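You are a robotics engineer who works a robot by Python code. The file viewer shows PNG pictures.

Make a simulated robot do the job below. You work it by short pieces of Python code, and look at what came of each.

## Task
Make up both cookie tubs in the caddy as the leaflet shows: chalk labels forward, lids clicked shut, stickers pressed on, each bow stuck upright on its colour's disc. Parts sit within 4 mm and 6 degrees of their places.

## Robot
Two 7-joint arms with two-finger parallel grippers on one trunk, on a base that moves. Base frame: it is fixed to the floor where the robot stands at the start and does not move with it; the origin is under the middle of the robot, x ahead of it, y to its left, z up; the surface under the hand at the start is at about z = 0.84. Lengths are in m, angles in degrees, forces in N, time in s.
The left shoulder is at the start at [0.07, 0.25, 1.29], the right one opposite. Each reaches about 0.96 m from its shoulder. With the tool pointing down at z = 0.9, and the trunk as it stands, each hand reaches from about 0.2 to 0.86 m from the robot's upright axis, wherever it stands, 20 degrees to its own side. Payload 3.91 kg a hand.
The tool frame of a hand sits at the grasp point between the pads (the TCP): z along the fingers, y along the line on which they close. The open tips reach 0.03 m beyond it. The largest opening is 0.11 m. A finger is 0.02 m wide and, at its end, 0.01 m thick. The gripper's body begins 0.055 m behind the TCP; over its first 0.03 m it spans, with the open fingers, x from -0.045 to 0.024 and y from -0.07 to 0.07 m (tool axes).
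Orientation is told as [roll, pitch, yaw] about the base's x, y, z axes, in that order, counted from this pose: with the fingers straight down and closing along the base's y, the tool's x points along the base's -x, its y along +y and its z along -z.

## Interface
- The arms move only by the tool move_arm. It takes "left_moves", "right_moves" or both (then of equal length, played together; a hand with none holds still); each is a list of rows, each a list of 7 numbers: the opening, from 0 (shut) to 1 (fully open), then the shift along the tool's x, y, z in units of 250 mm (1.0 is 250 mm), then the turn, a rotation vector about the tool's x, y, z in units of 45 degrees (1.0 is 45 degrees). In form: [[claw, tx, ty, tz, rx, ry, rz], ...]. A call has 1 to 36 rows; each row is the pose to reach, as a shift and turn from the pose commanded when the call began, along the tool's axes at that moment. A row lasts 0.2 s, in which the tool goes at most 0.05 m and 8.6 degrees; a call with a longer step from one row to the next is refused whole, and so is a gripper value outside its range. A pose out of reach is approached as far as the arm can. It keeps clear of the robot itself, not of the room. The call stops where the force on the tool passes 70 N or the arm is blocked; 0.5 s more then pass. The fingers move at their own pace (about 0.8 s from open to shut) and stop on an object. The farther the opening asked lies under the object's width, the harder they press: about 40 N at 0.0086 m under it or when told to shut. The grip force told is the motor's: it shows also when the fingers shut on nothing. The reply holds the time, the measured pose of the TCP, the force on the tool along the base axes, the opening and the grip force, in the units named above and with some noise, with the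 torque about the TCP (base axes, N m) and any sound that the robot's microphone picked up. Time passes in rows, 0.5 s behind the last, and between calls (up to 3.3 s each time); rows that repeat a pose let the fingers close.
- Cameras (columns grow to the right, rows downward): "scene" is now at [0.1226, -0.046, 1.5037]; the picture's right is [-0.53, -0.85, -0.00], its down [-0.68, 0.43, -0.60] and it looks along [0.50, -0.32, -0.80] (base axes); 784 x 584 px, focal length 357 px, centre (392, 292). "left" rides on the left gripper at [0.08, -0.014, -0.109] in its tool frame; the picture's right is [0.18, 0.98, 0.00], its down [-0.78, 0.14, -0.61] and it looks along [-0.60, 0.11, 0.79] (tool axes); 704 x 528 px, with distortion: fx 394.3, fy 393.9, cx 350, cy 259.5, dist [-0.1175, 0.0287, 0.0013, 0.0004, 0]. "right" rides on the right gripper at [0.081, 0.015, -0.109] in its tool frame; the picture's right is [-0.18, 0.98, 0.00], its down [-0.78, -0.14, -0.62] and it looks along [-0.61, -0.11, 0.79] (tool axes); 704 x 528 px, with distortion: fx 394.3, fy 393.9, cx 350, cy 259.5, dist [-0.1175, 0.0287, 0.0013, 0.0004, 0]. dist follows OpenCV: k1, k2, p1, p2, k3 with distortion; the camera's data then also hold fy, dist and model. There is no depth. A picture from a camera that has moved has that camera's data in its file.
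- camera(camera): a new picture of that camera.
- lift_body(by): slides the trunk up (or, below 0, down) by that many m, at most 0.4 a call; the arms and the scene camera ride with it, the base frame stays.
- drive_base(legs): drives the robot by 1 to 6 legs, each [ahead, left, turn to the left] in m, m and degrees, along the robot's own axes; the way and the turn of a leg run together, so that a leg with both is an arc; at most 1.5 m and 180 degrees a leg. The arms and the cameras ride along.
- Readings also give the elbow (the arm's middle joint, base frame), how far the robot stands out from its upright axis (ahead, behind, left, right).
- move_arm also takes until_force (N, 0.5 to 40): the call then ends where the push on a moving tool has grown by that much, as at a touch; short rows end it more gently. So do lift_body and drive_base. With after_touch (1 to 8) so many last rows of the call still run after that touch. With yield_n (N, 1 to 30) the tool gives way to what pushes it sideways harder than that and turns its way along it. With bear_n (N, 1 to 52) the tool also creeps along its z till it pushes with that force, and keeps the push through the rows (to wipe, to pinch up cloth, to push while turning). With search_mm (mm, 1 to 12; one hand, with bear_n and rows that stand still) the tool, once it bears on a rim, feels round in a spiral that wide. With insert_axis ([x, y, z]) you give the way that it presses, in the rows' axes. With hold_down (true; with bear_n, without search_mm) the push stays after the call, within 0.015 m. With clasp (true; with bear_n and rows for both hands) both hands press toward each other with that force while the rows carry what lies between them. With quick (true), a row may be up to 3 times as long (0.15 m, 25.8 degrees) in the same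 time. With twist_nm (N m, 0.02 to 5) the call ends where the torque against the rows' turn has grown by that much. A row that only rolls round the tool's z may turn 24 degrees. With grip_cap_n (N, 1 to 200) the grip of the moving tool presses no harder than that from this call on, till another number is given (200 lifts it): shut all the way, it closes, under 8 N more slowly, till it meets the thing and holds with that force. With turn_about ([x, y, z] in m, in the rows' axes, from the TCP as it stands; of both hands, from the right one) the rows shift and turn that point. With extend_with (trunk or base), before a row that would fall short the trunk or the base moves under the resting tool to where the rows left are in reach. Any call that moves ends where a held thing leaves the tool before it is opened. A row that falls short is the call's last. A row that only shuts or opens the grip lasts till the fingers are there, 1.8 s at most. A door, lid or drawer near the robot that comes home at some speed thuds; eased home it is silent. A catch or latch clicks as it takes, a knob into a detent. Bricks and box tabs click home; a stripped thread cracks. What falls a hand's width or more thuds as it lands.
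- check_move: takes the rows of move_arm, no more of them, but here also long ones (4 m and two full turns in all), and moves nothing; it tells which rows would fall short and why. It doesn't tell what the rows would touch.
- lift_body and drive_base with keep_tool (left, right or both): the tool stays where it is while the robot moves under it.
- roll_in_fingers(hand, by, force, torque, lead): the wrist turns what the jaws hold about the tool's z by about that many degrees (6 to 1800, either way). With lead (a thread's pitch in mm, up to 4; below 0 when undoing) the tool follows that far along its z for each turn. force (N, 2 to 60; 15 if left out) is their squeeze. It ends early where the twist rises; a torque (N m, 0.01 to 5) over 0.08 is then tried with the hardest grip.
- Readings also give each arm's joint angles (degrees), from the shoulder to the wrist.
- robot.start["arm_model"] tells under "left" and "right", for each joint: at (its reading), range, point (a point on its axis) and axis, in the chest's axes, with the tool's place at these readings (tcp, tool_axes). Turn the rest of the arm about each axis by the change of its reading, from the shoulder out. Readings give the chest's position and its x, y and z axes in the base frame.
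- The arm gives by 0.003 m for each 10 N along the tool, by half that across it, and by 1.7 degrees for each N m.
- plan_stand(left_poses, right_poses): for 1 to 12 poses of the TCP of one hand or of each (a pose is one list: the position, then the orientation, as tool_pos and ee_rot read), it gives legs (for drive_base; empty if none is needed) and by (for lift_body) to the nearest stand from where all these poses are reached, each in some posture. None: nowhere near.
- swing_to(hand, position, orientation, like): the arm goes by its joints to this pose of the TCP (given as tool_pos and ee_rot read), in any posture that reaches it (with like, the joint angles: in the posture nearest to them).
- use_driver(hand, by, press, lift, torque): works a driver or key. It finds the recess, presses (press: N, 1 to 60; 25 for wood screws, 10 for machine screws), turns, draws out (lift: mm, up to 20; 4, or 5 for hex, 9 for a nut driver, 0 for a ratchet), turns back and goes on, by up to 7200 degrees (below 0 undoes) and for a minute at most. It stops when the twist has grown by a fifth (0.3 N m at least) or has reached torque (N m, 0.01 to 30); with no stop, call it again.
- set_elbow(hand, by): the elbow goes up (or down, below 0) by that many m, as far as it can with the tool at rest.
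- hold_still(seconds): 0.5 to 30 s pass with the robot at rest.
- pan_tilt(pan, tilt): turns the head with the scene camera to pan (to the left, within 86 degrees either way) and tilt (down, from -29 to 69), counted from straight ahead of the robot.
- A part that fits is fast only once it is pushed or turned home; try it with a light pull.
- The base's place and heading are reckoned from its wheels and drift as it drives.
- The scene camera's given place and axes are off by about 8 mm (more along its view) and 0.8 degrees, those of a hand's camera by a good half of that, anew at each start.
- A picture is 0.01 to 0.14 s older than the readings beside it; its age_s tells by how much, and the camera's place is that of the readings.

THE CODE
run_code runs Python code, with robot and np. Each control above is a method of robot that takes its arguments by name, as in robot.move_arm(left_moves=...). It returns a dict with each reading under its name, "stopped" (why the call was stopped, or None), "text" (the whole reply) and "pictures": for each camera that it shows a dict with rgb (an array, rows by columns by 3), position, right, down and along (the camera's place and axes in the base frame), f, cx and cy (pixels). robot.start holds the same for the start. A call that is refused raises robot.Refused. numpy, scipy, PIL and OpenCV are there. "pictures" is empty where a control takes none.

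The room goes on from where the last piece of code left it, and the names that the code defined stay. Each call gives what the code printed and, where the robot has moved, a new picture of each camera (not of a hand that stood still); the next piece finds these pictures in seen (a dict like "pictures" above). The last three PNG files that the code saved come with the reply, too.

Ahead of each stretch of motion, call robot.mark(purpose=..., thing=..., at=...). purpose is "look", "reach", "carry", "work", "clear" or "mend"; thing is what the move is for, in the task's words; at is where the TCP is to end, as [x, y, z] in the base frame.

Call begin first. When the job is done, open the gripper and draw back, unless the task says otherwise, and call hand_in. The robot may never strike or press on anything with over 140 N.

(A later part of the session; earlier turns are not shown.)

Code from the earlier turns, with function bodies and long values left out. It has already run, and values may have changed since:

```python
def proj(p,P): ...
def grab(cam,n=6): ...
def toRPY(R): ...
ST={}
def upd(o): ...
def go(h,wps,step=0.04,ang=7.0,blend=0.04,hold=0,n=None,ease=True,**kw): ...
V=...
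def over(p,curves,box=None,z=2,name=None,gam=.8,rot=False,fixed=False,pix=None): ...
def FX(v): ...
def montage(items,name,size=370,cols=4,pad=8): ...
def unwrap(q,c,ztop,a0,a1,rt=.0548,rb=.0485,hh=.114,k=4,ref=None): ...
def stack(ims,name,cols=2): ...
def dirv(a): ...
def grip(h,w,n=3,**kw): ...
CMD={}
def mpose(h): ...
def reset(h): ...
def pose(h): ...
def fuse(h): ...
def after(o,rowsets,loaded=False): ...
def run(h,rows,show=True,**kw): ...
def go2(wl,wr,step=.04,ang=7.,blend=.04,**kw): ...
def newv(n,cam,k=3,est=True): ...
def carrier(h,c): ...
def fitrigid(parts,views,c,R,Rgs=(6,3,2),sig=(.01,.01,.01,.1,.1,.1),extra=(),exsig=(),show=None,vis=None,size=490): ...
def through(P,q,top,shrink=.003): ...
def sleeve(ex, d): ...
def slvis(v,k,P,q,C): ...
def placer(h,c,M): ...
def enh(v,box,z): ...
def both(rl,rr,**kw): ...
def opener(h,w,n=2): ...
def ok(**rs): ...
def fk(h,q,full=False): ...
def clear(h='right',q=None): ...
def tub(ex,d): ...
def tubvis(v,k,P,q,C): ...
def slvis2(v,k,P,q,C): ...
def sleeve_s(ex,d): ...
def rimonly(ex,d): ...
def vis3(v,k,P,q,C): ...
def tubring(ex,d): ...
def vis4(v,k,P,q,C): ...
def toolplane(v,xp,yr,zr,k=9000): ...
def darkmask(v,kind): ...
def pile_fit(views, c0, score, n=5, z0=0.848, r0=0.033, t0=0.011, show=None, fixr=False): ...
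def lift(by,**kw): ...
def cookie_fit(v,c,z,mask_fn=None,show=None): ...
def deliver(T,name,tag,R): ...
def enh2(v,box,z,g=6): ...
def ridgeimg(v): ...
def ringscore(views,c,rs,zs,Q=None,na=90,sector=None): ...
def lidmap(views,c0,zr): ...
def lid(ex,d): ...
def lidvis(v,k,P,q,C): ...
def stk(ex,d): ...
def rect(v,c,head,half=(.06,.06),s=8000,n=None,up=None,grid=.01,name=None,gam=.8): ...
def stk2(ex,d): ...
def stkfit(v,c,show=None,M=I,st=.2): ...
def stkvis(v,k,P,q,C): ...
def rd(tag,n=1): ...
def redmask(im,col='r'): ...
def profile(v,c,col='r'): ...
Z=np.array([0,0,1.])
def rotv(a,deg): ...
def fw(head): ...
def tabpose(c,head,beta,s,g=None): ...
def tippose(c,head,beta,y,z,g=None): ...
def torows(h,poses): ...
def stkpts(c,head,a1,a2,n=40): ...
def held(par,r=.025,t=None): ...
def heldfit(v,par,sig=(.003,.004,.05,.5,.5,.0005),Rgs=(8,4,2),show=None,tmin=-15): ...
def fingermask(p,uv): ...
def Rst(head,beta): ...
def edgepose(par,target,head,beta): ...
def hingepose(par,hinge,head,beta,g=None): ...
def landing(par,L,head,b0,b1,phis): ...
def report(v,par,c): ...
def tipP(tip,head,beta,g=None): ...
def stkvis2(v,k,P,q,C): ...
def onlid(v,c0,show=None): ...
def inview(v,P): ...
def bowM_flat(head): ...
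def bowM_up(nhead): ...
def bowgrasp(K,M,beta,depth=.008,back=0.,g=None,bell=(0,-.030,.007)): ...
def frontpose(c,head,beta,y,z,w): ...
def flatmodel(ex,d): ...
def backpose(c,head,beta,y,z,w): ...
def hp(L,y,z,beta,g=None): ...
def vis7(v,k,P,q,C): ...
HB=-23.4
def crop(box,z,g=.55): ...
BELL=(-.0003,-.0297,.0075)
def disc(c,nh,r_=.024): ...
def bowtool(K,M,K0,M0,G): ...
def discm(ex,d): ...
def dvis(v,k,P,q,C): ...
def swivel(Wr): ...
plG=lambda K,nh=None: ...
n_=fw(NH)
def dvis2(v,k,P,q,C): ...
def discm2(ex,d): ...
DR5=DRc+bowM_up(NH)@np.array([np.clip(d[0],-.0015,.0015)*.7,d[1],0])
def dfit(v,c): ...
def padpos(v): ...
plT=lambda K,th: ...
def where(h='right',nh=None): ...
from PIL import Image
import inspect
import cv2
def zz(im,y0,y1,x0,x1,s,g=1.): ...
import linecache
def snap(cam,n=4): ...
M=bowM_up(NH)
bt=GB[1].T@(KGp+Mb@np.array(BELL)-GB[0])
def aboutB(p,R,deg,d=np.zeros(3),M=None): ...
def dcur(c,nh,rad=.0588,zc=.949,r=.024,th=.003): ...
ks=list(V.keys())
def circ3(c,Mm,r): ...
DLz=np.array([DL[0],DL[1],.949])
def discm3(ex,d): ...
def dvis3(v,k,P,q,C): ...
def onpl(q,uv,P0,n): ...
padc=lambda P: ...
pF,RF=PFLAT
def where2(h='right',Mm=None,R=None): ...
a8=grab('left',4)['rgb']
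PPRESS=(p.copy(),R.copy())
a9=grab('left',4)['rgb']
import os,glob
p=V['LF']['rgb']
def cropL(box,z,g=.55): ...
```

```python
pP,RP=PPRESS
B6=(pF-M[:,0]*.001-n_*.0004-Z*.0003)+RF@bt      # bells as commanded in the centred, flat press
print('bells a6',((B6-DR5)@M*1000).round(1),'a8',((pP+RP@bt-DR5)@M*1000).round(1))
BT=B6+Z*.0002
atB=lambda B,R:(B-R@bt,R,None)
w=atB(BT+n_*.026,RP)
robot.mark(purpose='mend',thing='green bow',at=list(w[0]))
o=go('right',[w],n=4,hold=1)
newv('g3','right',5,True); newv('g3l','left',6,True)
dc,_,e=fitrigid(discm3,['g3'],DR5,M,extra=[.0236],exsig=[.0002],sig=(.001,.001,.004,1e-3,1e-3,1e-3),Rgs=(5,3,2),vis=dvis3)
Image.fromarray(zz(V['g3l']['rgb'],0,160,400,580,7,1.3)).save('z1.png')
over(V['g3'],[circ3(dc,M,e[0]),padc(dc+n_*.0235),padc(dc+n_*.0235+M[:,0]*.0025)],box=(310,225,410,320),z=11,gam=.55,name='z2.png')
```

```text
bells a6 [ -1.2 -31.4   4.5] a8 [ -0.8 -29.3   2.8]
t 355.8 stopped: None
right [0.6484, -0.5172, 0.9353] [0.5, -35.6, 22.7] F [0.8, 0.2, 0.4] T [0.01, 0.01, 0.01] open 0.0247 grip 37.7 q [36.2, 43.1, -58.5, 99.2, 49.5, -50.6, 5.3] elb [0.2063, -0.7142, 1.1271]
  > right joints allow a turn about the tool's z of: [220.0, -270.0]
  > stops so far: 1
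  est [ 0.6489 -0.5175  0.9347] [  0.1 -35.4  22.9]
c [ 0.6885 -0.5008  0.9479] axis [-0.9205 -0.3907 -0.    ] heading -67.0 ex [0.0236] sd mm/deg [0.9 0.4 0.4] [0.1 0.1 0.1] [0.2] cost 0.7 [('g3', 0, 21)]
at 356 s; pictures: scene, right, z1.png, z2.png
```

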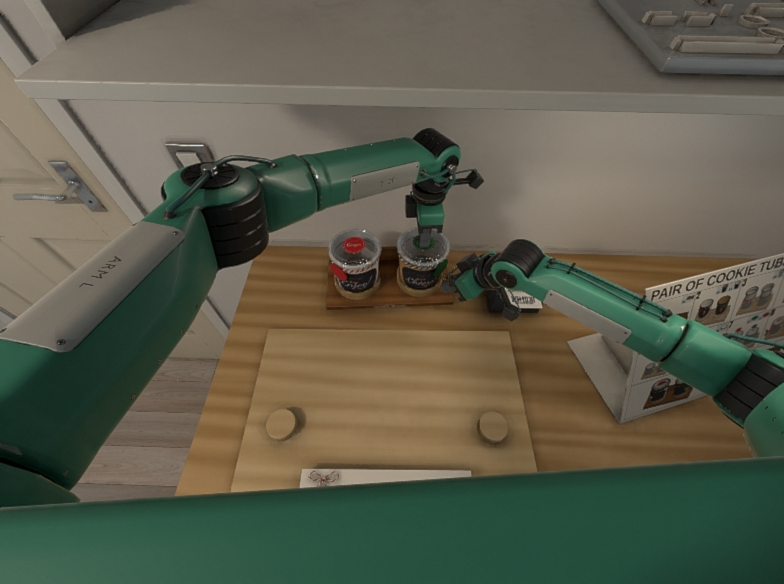

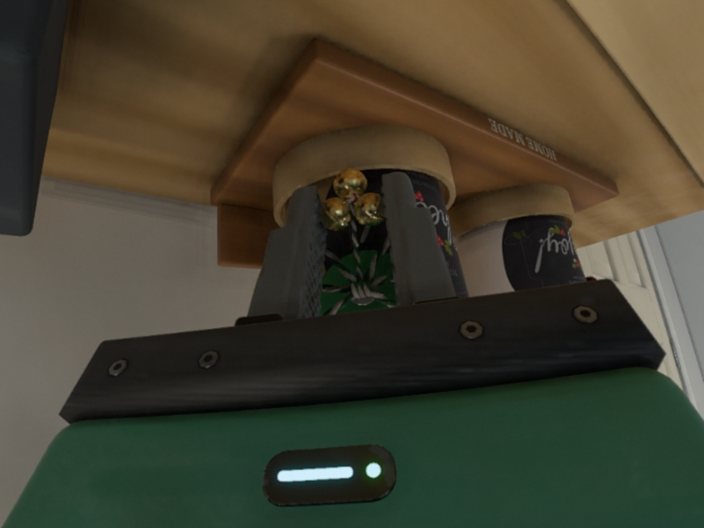

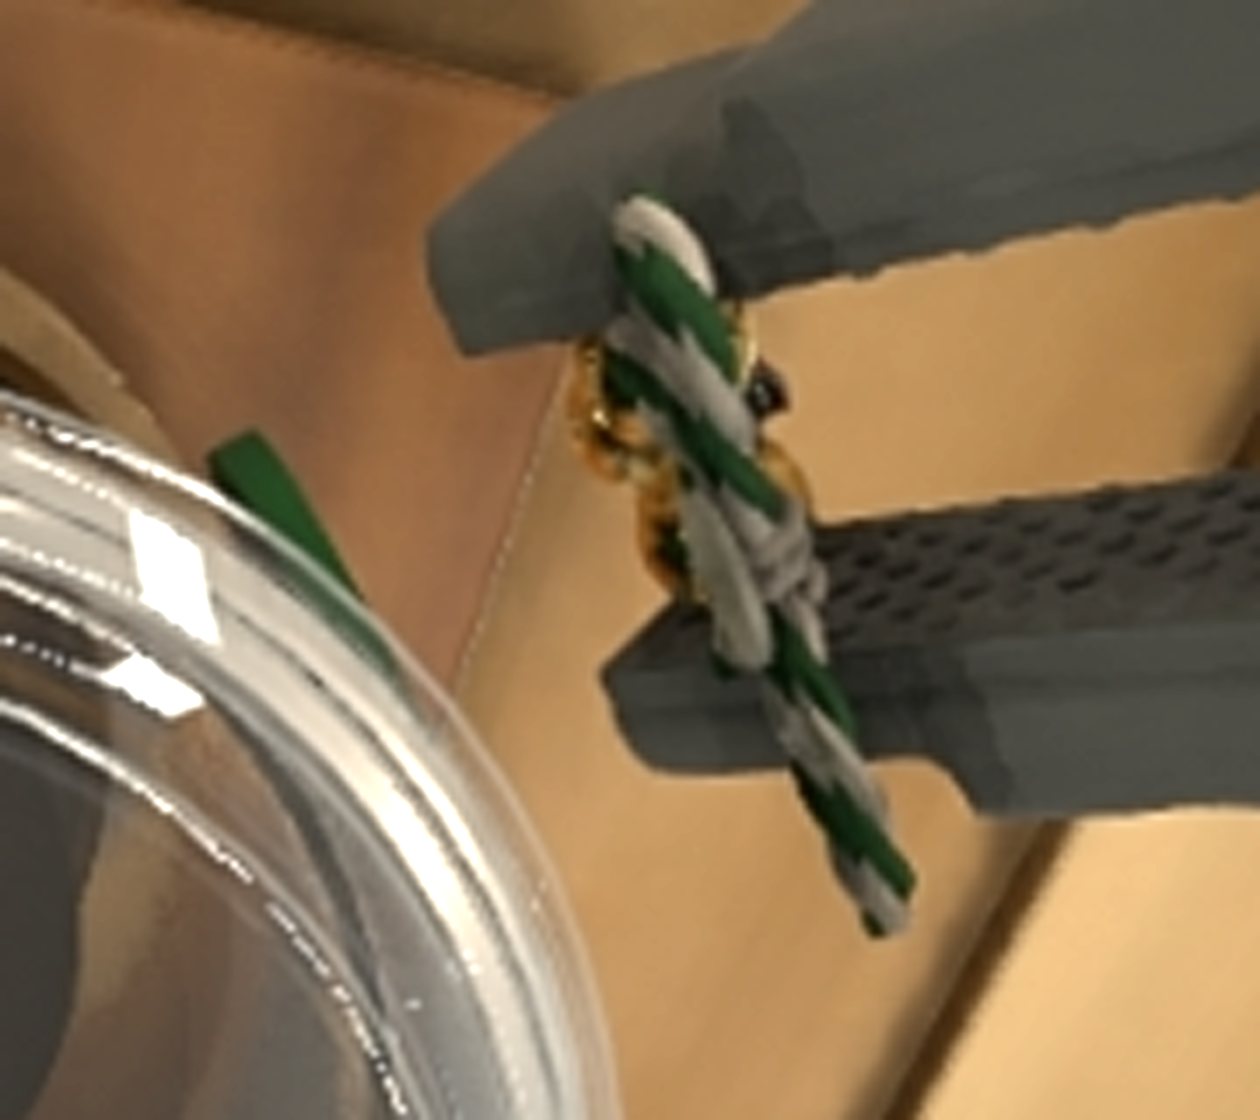

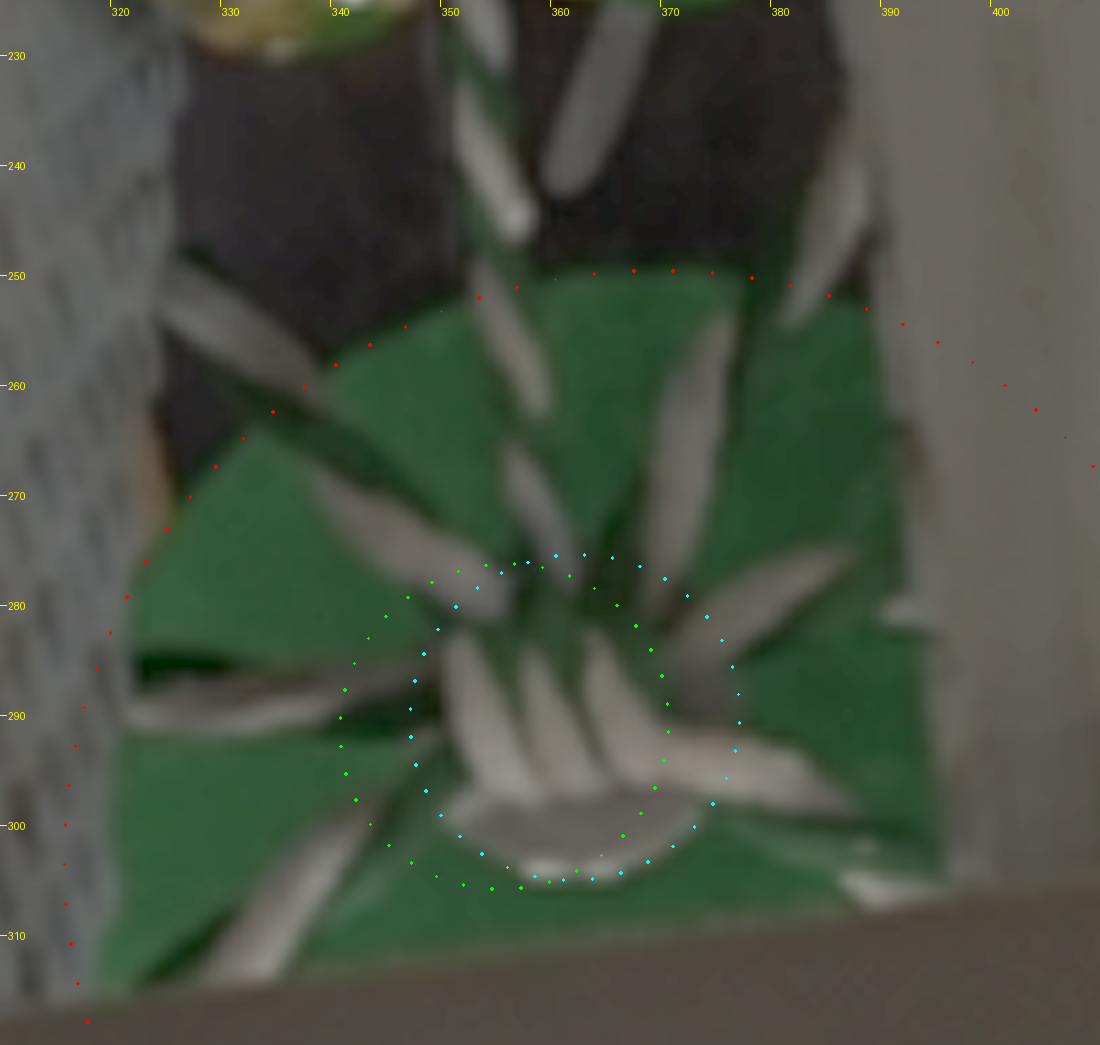

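```python
ps=[atB(BT+n_*d,RP) for d in (.021,.014,.009,.0055,.003,.0014,0)]
robot.mark(purpose='work',thing='green bow',at=list(ps[-1][0]))
o=run('right',torows('right',ps))
o=robot.hold_still(seconds=2); upd(o); where2(); print(o['right_force'],o['right_torque'],o['right_tool_pos'],o['left_force'])
a10=grab('left',4)['rgb']; b10=grab('right',4)['rgb']
Image.fromarray(np.hstack([zz(a8,30,130,410,510,7,1.3),zz(a10,30,130,410,510,7,1.3)])).save('z1.png')
```

```text
t 357.5 stopped: None
right [0.6689, -0.5081, 0.9344] [0.1, -35.4, 22.9] F [-8.2, -0.3, 2.3] T [0.06, -0.15, 0.03] open 0.0248 grip 37.5 q [38.0, 39.8, -58.9, 95.9, 49.3, -51.6, 4.6] elb [0.2302, -0.6986, 1.1233]
  > right joints allow a turn about the tool's z of: [220.0, -270.0]
  > stops so far: 1
  est [ 0.673  -0.5075  0.9345] [  0.  -35.4  23. ]
F (lat,up,out) [-2.7  2.9  8. ] T [0.146 0.06  0.04 ] if pad 0.173 if tips -0.075 pad force 6.7
[-8.4, -0.6, 2.9] [0.02, -0.15, 0.06] [0.669, -0.508, 0.9344] [3.5, 0.6, 10.8]
at 359 s; pictures: scene, right, z1.png
```

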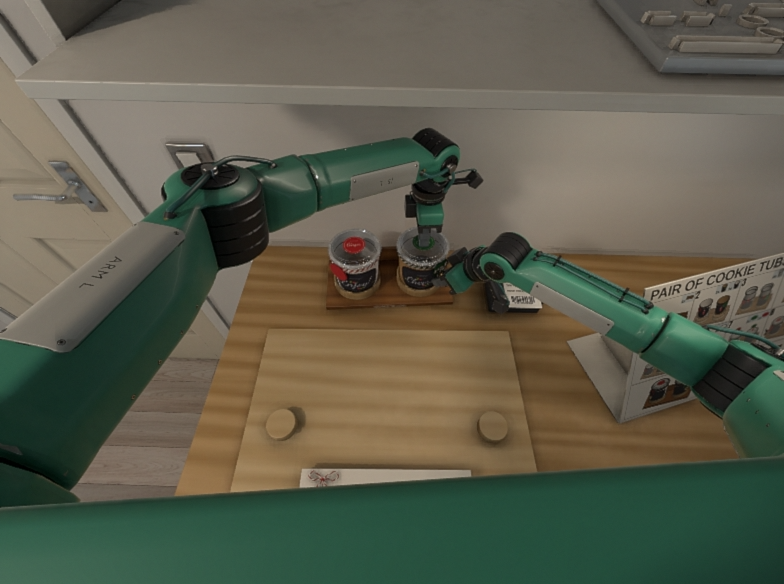

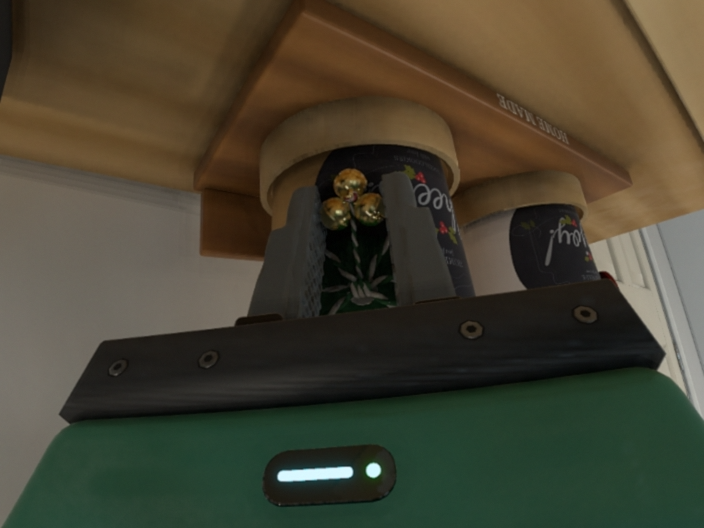

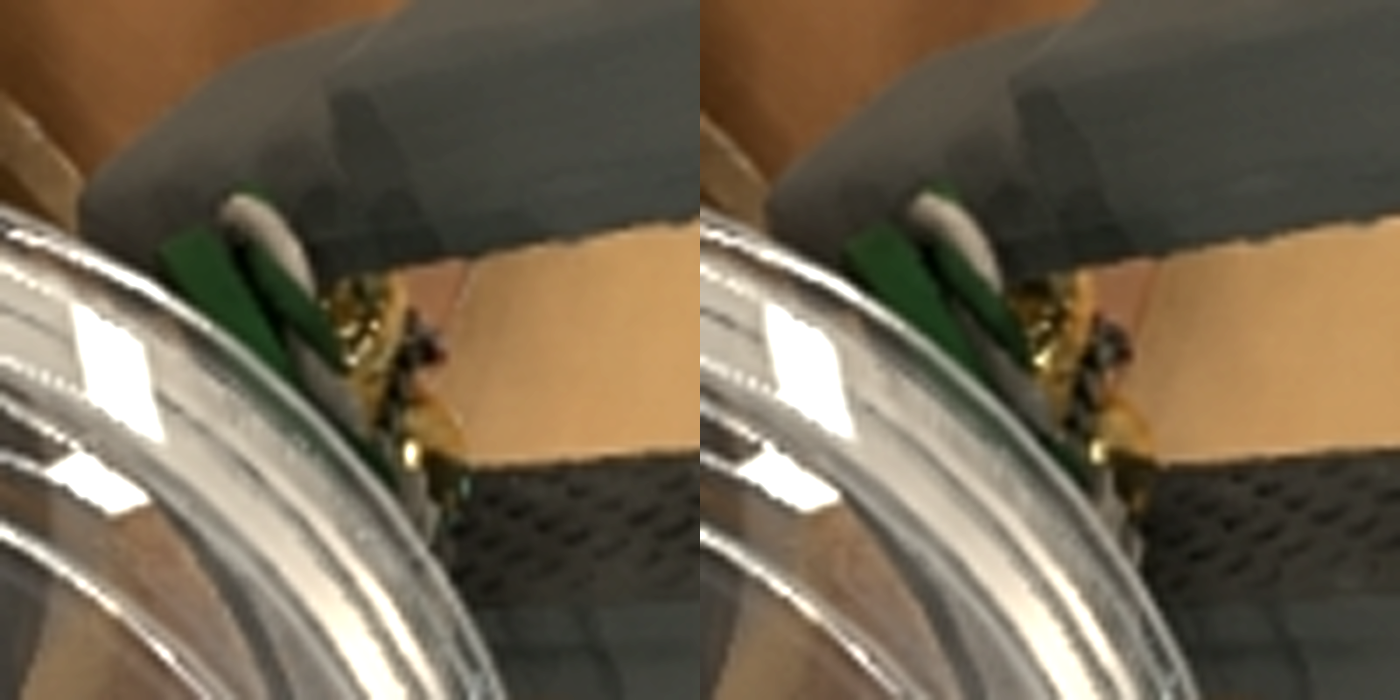

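```python
ps=[(*atB(BT+n_*d,RP)[:2],g) for d,g in ((.0013,None),(.0024,None),(.0027,None),(.0029,.031),(.0036,.031),(.004,.031))]
robot.mark(purpose='clear',thing='green bow',at=list(ps[-1][0]))
o=run('right',torows('right',ps))
o=robot.hold_still(seconds=.6); upd(o); where2(); print(o['right_force'],o['right_torque'],o['right_tool_pos'],o['left_force'],o['right_opening'])
a11=grab('left',4)['rgb']; b11=grab('right',4)['rgb']
Image.fromarray(np.hstack([zz(a10,30,130,410,510,7,1.3),zz(a11,30,130,410,510,7,1.3)])).save('z1.png')
Image.fromarray(np.hstack([zz(b10,150,330,290,420,5,3),zz(b11,150,330,290,420,5,3)])).save('z2.png')
```

```text
t 360.9 stopped: None
right [0.6703, -0.5088, 0.9334] [0.0, -35.4, 23.2] F [-0.8, 0.7, -0.7] T [0.01, 0.0, 0.02] open 0.0307 grip 0.1 q [37.8, 40.0, -58.9, 96.1, 49.3, -51.5, 4.6] elb [0.2308, -0.7007, 1.1241]
  > right joints allow a turn about the tool's z of: [220.0, -270.0]
  > stops so far: 1
  est [ 0.6695 -0.509   0.9342] [  0.  -35.4  23.1]
F (lat,up,out) [ 0.  -0.2 -0.9] T [-0.004 -0.01   0.009] if pad -0.016 if tips 0.011 pad force -0.4
[0.8, 0.3, -0.2] [-0.01, 0.0, -0.01] [0.6702, -0.5089, 0.9334] [1.7, -0.4, 11.2] 0.0307
at 362 s; pictures: scene, right, z1.png, z2.png
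```

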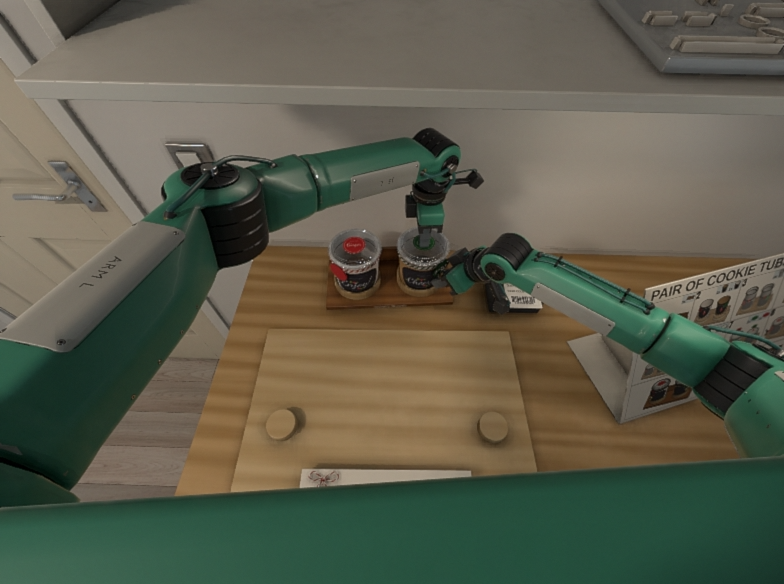

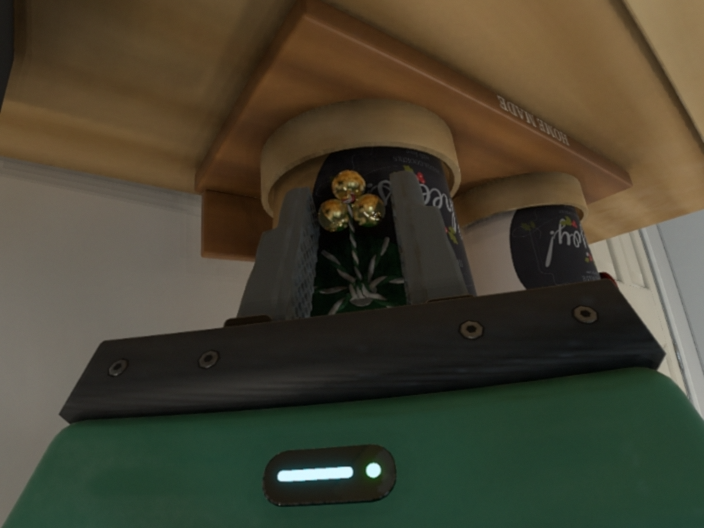

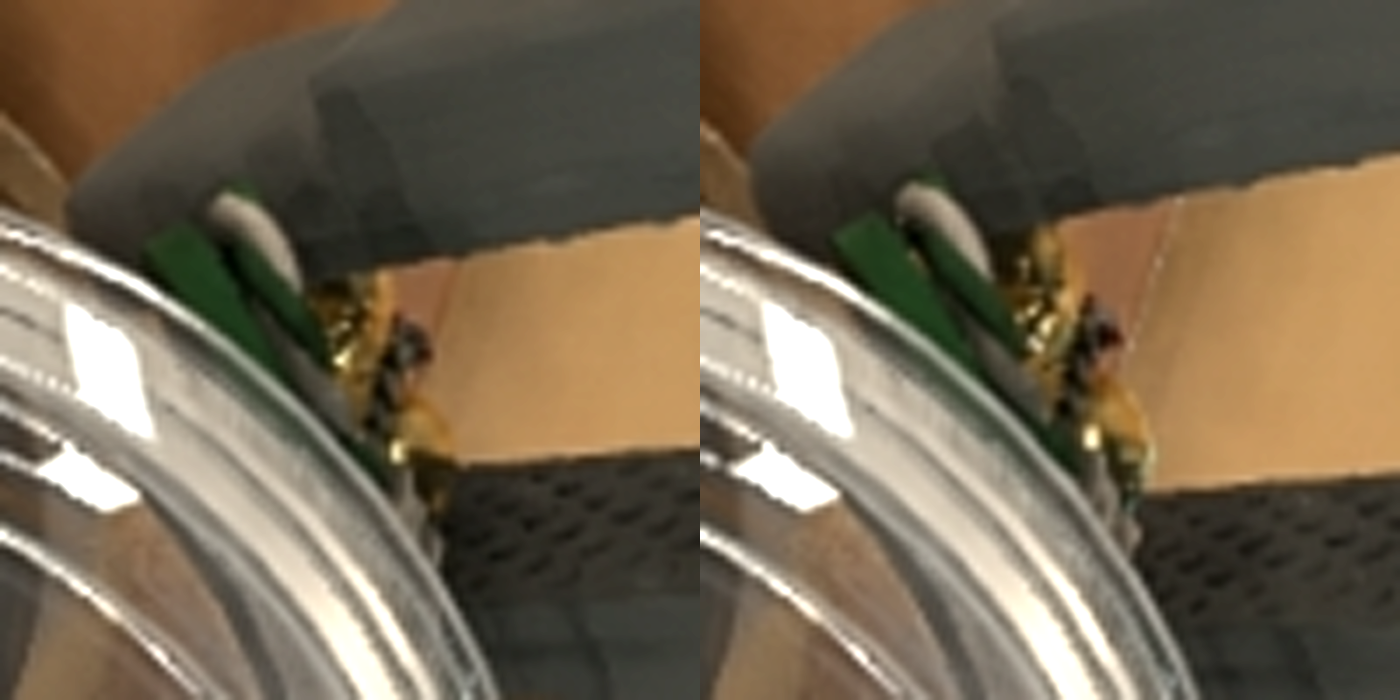

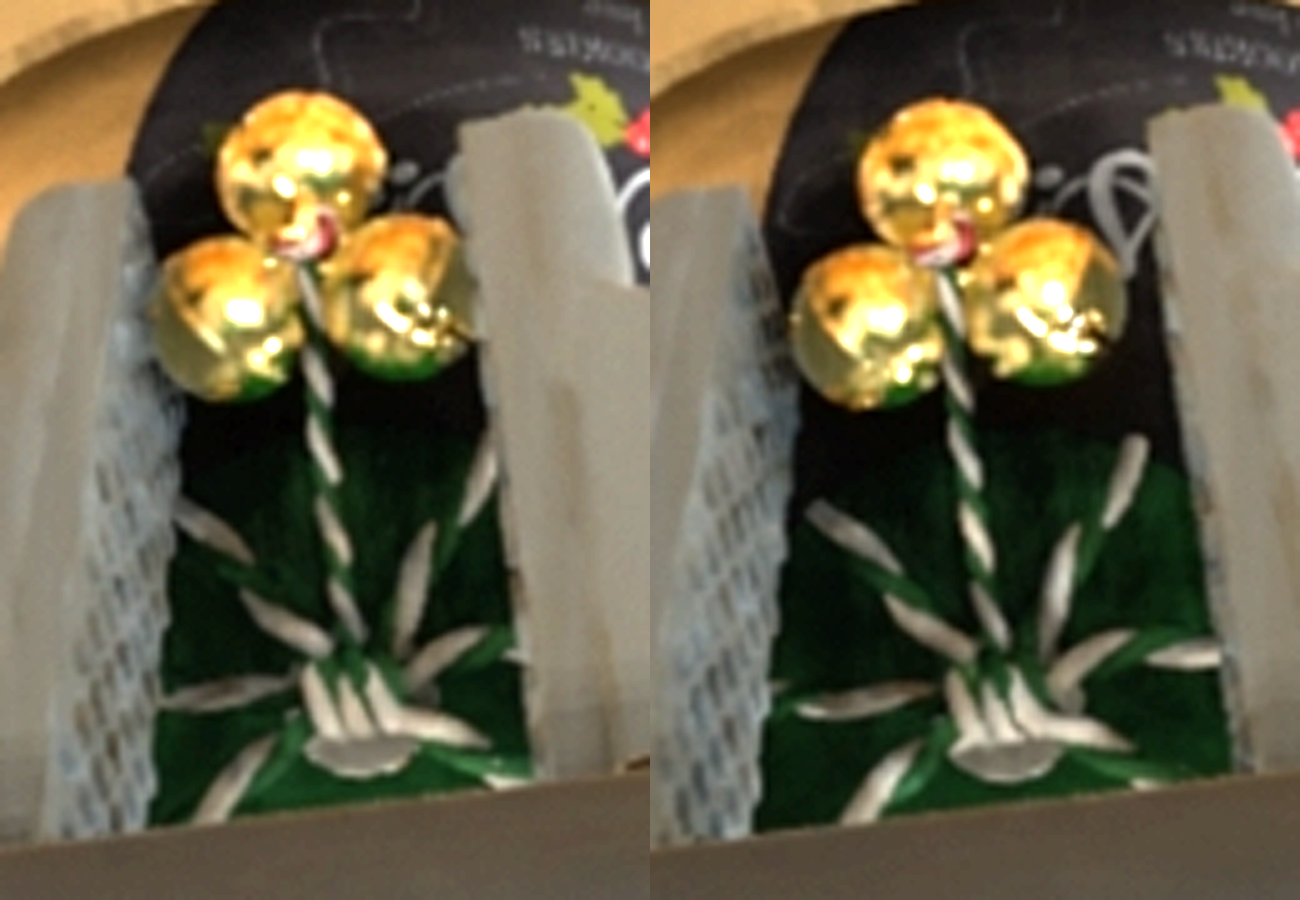

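```python
p,R=CMD['right']
ps=[(p+n_*.002-Z*.0005,R,None),(p+n_*.005-Z*.0012,R,None),(p+n_*.007-Z*.0015,R,None)]
robot.mark(purpose='clear',thing='green bow',at=list(ps[-1][0]))
o=run('right',torows('right',ps))
a12=grab('left',4)['rgb']; b12=grab('right',4)['rgb']
Image.fromarray(np.hstack([zz(a11,30,130,410,510,7,1.3),zz(a12,30,130,410,510,7,1.3)])).save('z1.png')
Image.fromarray(np.hstack([zz(b11,150,330,290,420,5,3),zz(b12,150,330,290,420,5,3)])).save('z2.png')
```

```text
t 362.5 stopped: None
right [0.6624, -0.511, 0.9318] [0.1, -35.5, 23.0] F [-1.1, 0.0, -0.7] T [0.01, 0.01, -0.02] open 0.0307 grip 0.0 q [37.1, 41.0, -58.8, 97.0, 49.2, -51.2, 4.7] elb [0.2229, -0.7055, 1.1249]
  > right joints allow a turn about the tool's z of: [220.0, -270.0]
  > stops so far: 1
  est [ 0.6629 -0.5115  0.9325] [  0.  -35.4  23. ]
at 363 s; pictures: scene, right, z1.png, z2.png
```

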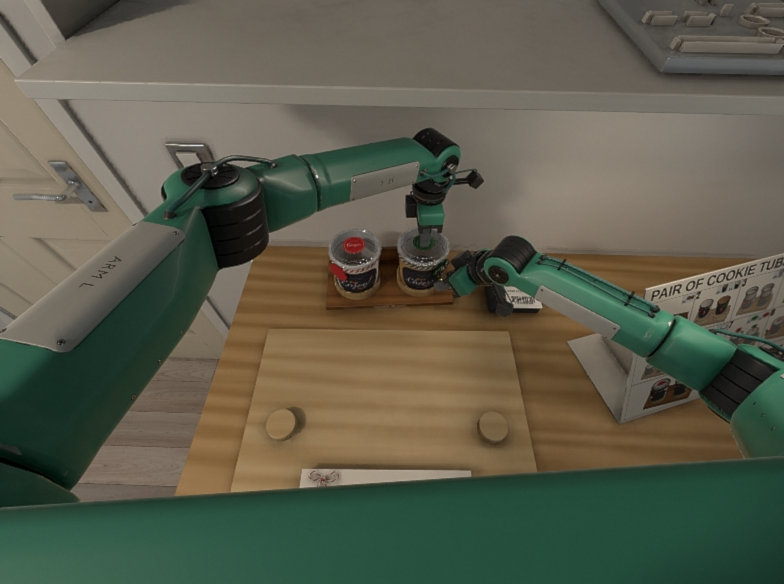

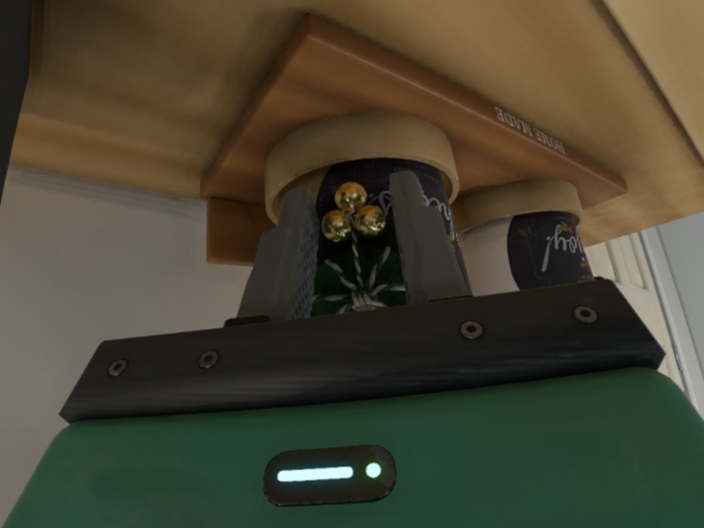

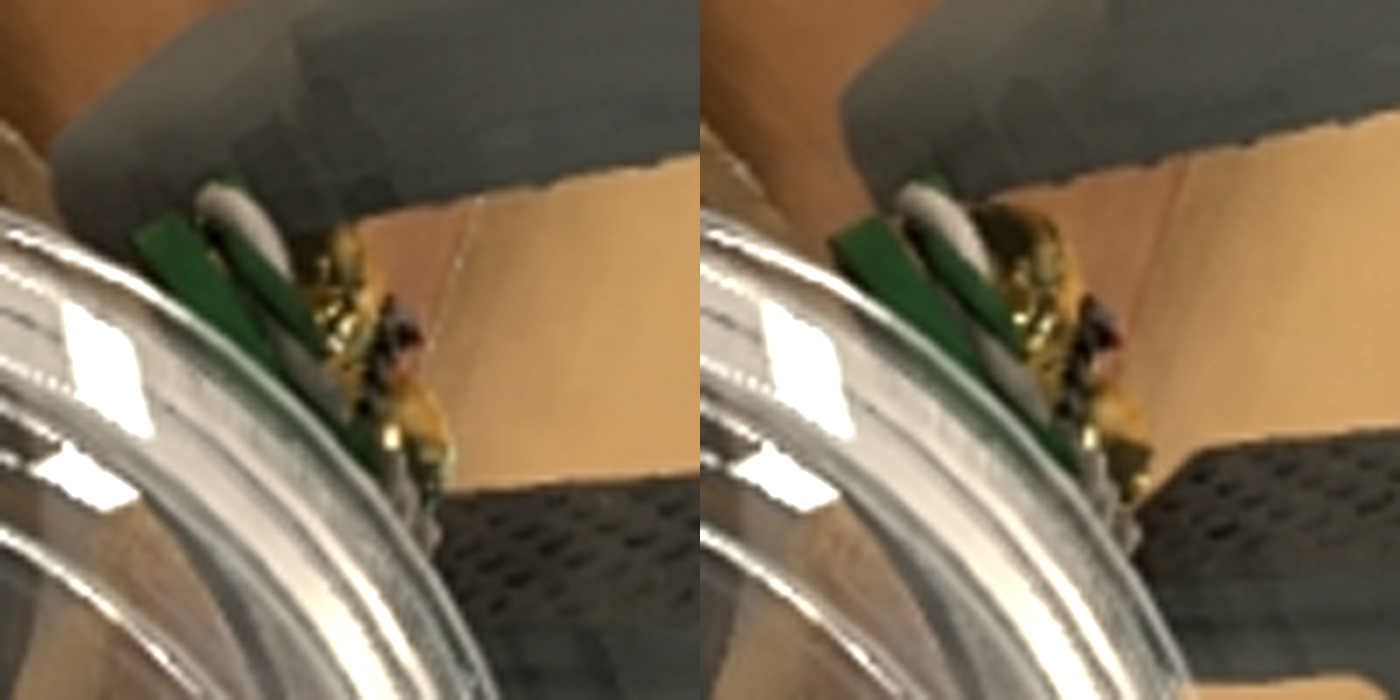

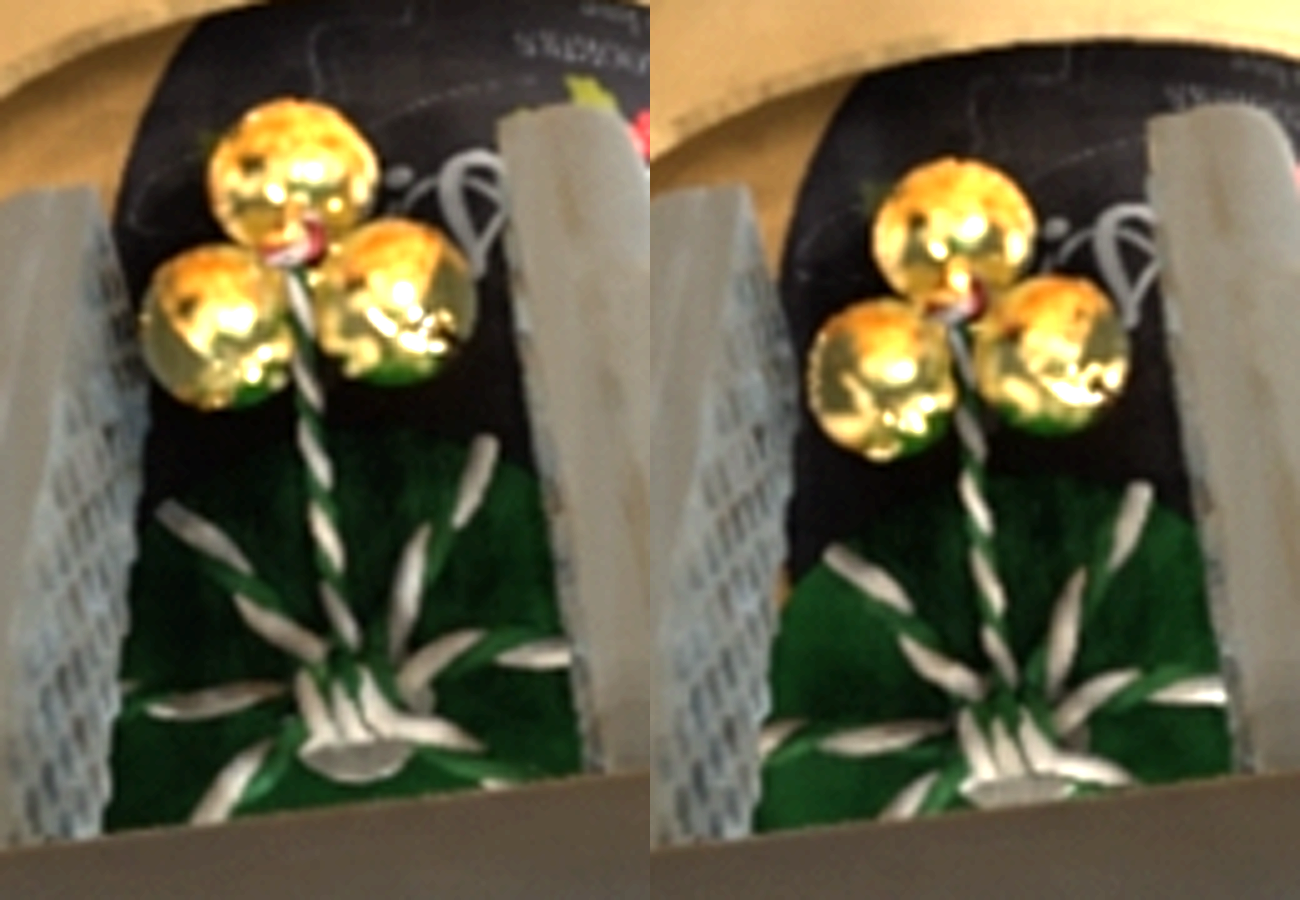

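```python
newv('g4','right',5,True)
def dvis4(v,k,P,q,C):
    uv=proj(q,P); return (uv[:,1]<275)&(uv[:,0]>322)&(uv[:,0]<398)&(np.abs(uv[:,0]-356)>4)&(np.abs(uv[:,0]-388)>5)
dc,_,e=fitrigid(discm3,['g4'],DR5,M,extra=[.0236],exsig=[.0002],sig=(.001,.001,.004,1e-3,1e-3,1e-3),Rgs=(5,3,2),vis=dvis4)
i1=rect('g4',dc+n_*.001,0,half=(.03,.055),s=9000,n=n_,up=Z,grid=.01,gam=.5)
i2=rect('g4',dc+n_*.0075,0,half=(.03,.055),s=9000,n=n_,up=Z,grid=.01,gam=.5)
Image.fromarray(np.hstack([np.array(i1),np.array(i2)])).save('z1.png')
KR2=np.array([.394,-.124,.8765]); MF=bowM_flat(HB); ML=bowM_up(118.5)
for be in (46,50,53):
    hv_=bowgrasp(KR2,MF,be,depth=.008,back=.04,g=.042,bell=BELL); gr=bowgrasp(KR2,MF,be,depth=.008,bell=BELL)
    pl=bowgrasp(DLz,ML,be,depth=.008,bell=BELL)
    pL,RL=CMD['left']
    ps=[(pL+Z*.04,RL,None),(hv_[0]+Z*.06,hv_[1],None),hv_,gr,(gr[0]+Z*.05,gr[1],None),(pl[0]+ML[:,2]*.05+Z*.04,pl[1],None),pl]
    print(be,gr[0],toRPY(gr[1]).round(1),toRPY(pl[1]).round(1),robot.check_move(left_moves=torows('left',ps))['text'])
print(ST['left_joint angles'],ST['left_elbow'],ST['right_joint angles'])
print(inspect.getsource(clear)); print(robot.start['arm_model']['left'].keys() if isinstance(robot.start['arm_model']['left'],dict) else '')
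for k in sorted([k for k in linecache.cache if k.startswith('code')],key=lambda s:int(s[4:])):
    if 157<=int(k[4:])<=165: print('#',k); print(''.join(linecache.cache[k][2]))
```

```text
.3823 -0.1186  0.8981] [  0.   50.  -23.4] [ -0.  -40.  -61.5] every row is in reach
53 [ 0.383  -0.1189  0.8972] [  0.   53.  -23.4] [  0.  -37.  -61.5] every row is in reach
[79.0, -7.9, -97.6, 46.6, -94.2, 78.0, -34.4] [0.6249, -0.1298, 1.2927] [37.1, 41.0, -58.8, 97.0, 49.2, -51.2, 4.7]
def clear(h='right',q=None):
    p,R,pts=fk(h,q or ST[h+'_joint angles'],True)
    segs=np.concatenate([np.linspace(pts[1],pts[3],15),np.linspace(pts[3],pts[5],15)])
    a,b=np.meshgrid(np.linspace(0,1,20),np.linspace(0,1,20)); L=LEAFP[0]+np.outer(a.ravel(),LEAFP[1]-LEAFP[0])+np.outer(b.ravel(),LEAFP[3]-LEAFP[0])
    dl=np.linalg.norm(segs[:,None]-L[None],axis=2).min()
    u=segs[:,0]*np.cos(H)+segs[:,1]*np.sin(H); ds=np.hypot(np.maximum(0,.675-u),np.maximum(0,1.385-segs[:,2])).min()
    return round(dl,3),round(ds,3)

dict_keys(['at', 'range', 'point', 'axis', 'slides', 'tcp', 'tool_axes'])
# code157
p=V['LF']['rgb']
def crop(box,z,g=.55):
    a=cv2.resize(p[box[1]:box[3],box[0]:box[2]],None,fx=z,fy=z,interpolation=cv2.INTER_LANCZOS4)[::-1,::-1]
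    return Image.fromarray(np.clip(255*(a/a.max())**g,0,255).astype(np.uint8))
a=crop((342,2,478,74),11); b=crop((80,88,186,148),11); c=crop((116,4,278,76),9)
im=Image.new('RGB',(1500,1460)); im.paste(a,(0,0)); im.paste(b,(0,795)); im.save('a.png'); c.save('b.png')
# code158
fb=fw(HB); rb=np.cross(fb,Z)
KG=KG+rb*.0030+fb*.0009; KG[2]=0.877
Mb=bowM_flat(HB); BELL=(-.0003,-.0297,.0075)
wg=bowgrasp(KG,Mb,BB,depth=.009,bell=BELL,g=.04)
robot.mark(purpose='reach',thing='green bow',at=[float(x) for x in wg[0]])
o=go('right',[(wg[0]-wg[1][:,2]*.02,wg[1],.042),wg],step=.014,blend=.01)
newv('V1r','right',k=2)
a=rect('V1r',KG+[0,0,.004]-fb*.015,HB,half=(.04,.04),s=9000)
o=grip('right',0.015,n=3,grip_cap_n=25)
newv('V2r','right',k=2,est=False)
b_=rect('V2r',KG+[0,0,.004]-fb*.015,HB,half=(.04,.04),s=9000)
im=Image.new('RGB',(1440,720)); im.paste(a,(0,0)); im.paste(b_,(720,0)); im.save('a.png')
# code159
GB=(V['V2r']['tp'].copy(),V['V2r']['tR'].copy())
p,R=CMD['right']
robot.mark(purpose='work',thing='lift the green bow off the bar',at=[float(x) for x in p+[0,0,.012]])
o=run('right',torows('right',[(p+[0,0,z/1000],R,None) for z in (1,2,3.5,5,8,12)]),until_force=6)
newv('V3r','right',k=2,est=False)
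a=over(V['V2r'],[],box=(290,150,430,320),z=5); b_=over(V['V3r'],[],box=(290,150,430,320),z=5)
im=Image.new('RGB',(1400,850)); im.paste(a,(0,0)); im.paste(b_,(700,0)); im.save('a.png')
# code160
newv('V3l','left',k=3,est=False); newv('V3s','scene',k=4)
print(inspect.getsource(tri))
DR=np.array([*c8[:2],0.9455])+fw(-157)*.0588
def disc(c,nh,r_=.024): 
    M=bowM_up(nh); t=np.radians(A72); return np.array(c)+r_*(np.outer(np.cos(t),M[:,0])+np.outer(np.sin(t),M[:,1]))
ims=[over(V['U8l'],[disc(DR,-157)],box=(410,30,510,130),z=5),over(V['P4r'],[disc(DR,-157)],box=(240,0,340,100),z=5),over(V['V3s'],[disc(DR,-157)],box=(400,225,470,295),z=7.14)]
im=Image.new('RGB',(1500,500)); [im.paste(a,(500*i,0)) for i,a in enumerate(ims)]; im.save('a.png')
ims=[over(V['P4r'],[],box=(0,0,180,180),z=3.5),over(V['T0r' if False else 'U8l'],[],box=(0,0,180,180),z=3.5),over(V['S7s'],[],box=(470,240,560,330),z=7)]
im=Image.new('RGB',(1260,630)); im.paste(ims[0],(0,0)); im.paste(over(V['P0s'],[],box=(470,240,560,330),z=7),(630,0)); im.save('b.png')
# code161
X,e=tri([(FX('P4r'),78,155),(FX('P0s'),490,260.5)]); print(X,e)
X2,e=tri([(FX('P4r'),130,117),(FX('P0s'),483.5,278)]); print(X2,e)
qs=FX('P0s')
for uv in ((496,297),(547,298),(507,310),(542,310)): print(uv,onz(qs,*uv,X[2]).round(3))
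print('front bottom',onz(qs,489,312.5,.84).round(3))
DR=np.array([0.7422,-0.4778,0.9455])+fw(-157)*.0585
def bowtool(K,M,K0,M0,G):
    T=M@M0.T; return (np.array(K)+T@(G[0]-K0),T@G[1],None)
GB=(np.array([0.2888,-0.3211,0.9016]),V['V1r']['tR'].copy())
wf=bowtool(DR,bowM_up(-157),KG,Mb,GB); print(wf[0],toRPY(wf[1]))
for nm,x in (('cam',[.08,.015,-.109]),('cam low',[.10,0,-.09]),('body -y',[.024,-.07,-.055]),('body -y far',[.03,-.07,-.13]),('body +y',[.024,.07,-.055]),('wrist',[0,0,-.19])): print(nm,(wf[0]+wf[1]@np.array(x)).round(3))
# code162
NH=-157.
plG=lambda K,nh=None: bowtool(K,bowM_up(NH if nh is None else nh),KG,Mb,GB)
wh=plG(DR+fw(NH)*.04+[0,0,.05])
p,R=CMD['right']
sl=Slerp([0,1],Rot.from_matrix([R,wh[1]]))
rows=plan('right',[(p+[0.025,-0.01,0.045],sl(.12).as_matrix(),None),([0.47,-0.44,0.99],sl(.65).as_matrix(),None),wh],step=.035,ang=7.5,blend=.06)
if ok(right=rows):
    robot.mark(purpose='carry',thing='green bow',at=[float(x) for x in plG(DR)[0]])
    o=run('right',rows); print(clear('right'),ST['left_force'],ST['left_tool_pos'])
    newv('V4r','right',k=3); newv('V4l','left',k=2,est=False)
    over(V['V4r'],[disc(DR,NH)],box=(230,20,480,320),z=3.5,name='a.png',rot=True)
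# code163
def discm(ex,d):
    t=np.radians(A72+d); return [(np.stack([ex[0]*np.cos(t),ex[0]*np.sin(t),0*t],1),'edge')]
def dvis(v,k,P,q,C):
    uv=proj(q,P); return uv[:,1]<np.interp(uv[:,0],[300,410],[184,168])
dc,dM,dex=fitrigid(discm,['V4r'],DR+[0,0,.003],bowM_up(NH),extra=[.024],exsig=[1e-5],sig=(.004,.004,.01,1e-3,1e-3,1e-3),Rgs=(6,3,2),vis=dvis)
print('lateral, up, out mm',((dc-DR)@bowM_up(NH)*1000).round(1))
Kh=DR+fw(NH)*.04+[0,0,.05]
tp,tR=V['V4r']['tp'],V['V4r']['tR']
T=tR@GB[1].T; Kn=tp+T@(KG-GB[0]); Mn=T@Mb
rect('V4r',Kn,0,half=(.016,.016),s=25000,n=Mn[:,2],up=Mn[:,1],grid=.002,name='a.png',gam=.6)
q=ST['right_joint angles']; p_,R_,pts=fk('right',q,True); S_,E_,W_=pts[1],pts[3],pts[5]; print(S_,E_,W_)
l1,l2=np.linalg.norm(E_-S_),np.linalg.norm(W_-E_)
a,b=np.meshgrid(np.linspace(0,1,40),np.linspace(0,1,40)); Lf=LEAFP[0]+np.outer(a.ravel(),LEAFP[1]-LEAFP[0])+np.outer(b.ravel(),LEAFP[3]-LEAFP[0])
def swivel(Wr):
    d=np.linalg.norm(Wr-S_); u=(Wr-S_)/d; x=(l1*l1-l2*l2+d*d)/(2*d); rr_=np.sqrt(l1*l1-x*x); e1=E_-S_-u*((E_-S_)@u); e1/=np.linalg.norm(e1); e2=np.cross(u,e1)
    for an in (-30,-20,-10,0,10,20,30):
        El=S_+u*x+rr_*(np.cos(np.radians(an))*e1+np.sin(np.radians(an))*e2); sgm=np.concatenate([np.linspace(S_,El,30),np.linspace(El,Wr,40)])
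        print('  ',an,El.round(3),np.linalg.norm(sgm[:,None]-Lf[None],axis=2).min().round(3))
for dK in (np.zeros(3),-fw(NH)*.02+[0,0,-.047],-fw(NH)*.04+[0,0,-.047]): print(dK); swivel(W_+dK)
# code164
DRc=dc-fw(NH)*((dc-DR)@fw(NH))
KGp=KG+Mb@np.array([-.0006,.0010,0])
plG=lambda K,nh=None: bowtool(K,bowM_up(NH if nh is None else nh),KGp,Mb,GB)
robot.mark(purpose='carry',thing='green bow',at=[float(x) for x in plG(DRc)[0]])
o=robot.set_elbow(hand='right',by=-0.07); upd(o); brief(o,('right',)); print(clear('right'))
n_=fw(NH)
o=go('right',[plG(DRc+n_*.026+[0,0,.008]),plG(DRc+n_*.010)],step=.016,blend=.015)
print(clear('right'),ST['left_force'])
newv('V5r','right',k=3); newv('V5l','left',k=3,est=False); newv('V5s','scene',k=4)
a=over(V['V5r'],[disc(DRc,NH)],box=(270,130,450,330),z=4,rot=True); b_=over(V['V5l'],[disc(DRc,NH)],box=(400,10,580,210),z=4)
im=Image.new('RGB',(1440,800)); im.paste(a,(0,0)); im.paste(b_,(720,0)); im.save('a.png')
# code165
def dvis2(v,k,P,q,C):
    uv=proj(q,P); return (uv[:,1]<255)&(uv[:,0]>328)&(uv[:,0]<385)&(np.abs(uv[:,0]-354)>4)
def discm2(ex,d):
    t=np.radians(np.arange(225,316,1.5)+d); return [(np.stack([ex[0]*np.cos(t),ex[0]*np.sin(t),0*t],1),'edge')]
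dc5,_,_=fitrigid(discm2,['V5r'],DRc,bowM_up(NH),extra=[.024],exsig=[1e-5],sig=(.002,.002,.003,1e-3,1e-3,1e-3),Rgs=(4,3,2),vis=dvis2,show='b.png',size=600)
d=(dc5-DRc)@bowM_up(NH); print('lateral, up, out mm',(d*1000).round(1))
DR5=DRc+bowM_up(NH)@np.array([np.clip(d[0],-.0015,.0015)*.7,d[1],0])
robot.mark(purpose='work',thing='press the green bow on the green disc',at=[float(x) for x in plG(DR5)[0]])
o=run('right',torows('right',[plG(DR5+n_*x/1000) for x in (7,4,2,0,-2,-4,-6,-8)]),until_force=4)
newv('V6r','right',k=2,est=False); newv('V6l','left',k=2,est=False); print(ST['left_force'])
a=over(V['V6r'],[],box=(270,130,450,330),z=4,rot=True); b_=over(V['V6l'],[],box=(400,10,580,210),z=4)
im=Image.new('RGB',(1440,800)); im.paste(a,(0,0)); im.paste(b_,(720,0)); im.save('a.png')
at 363 s; pictures: scene, z1.png
```

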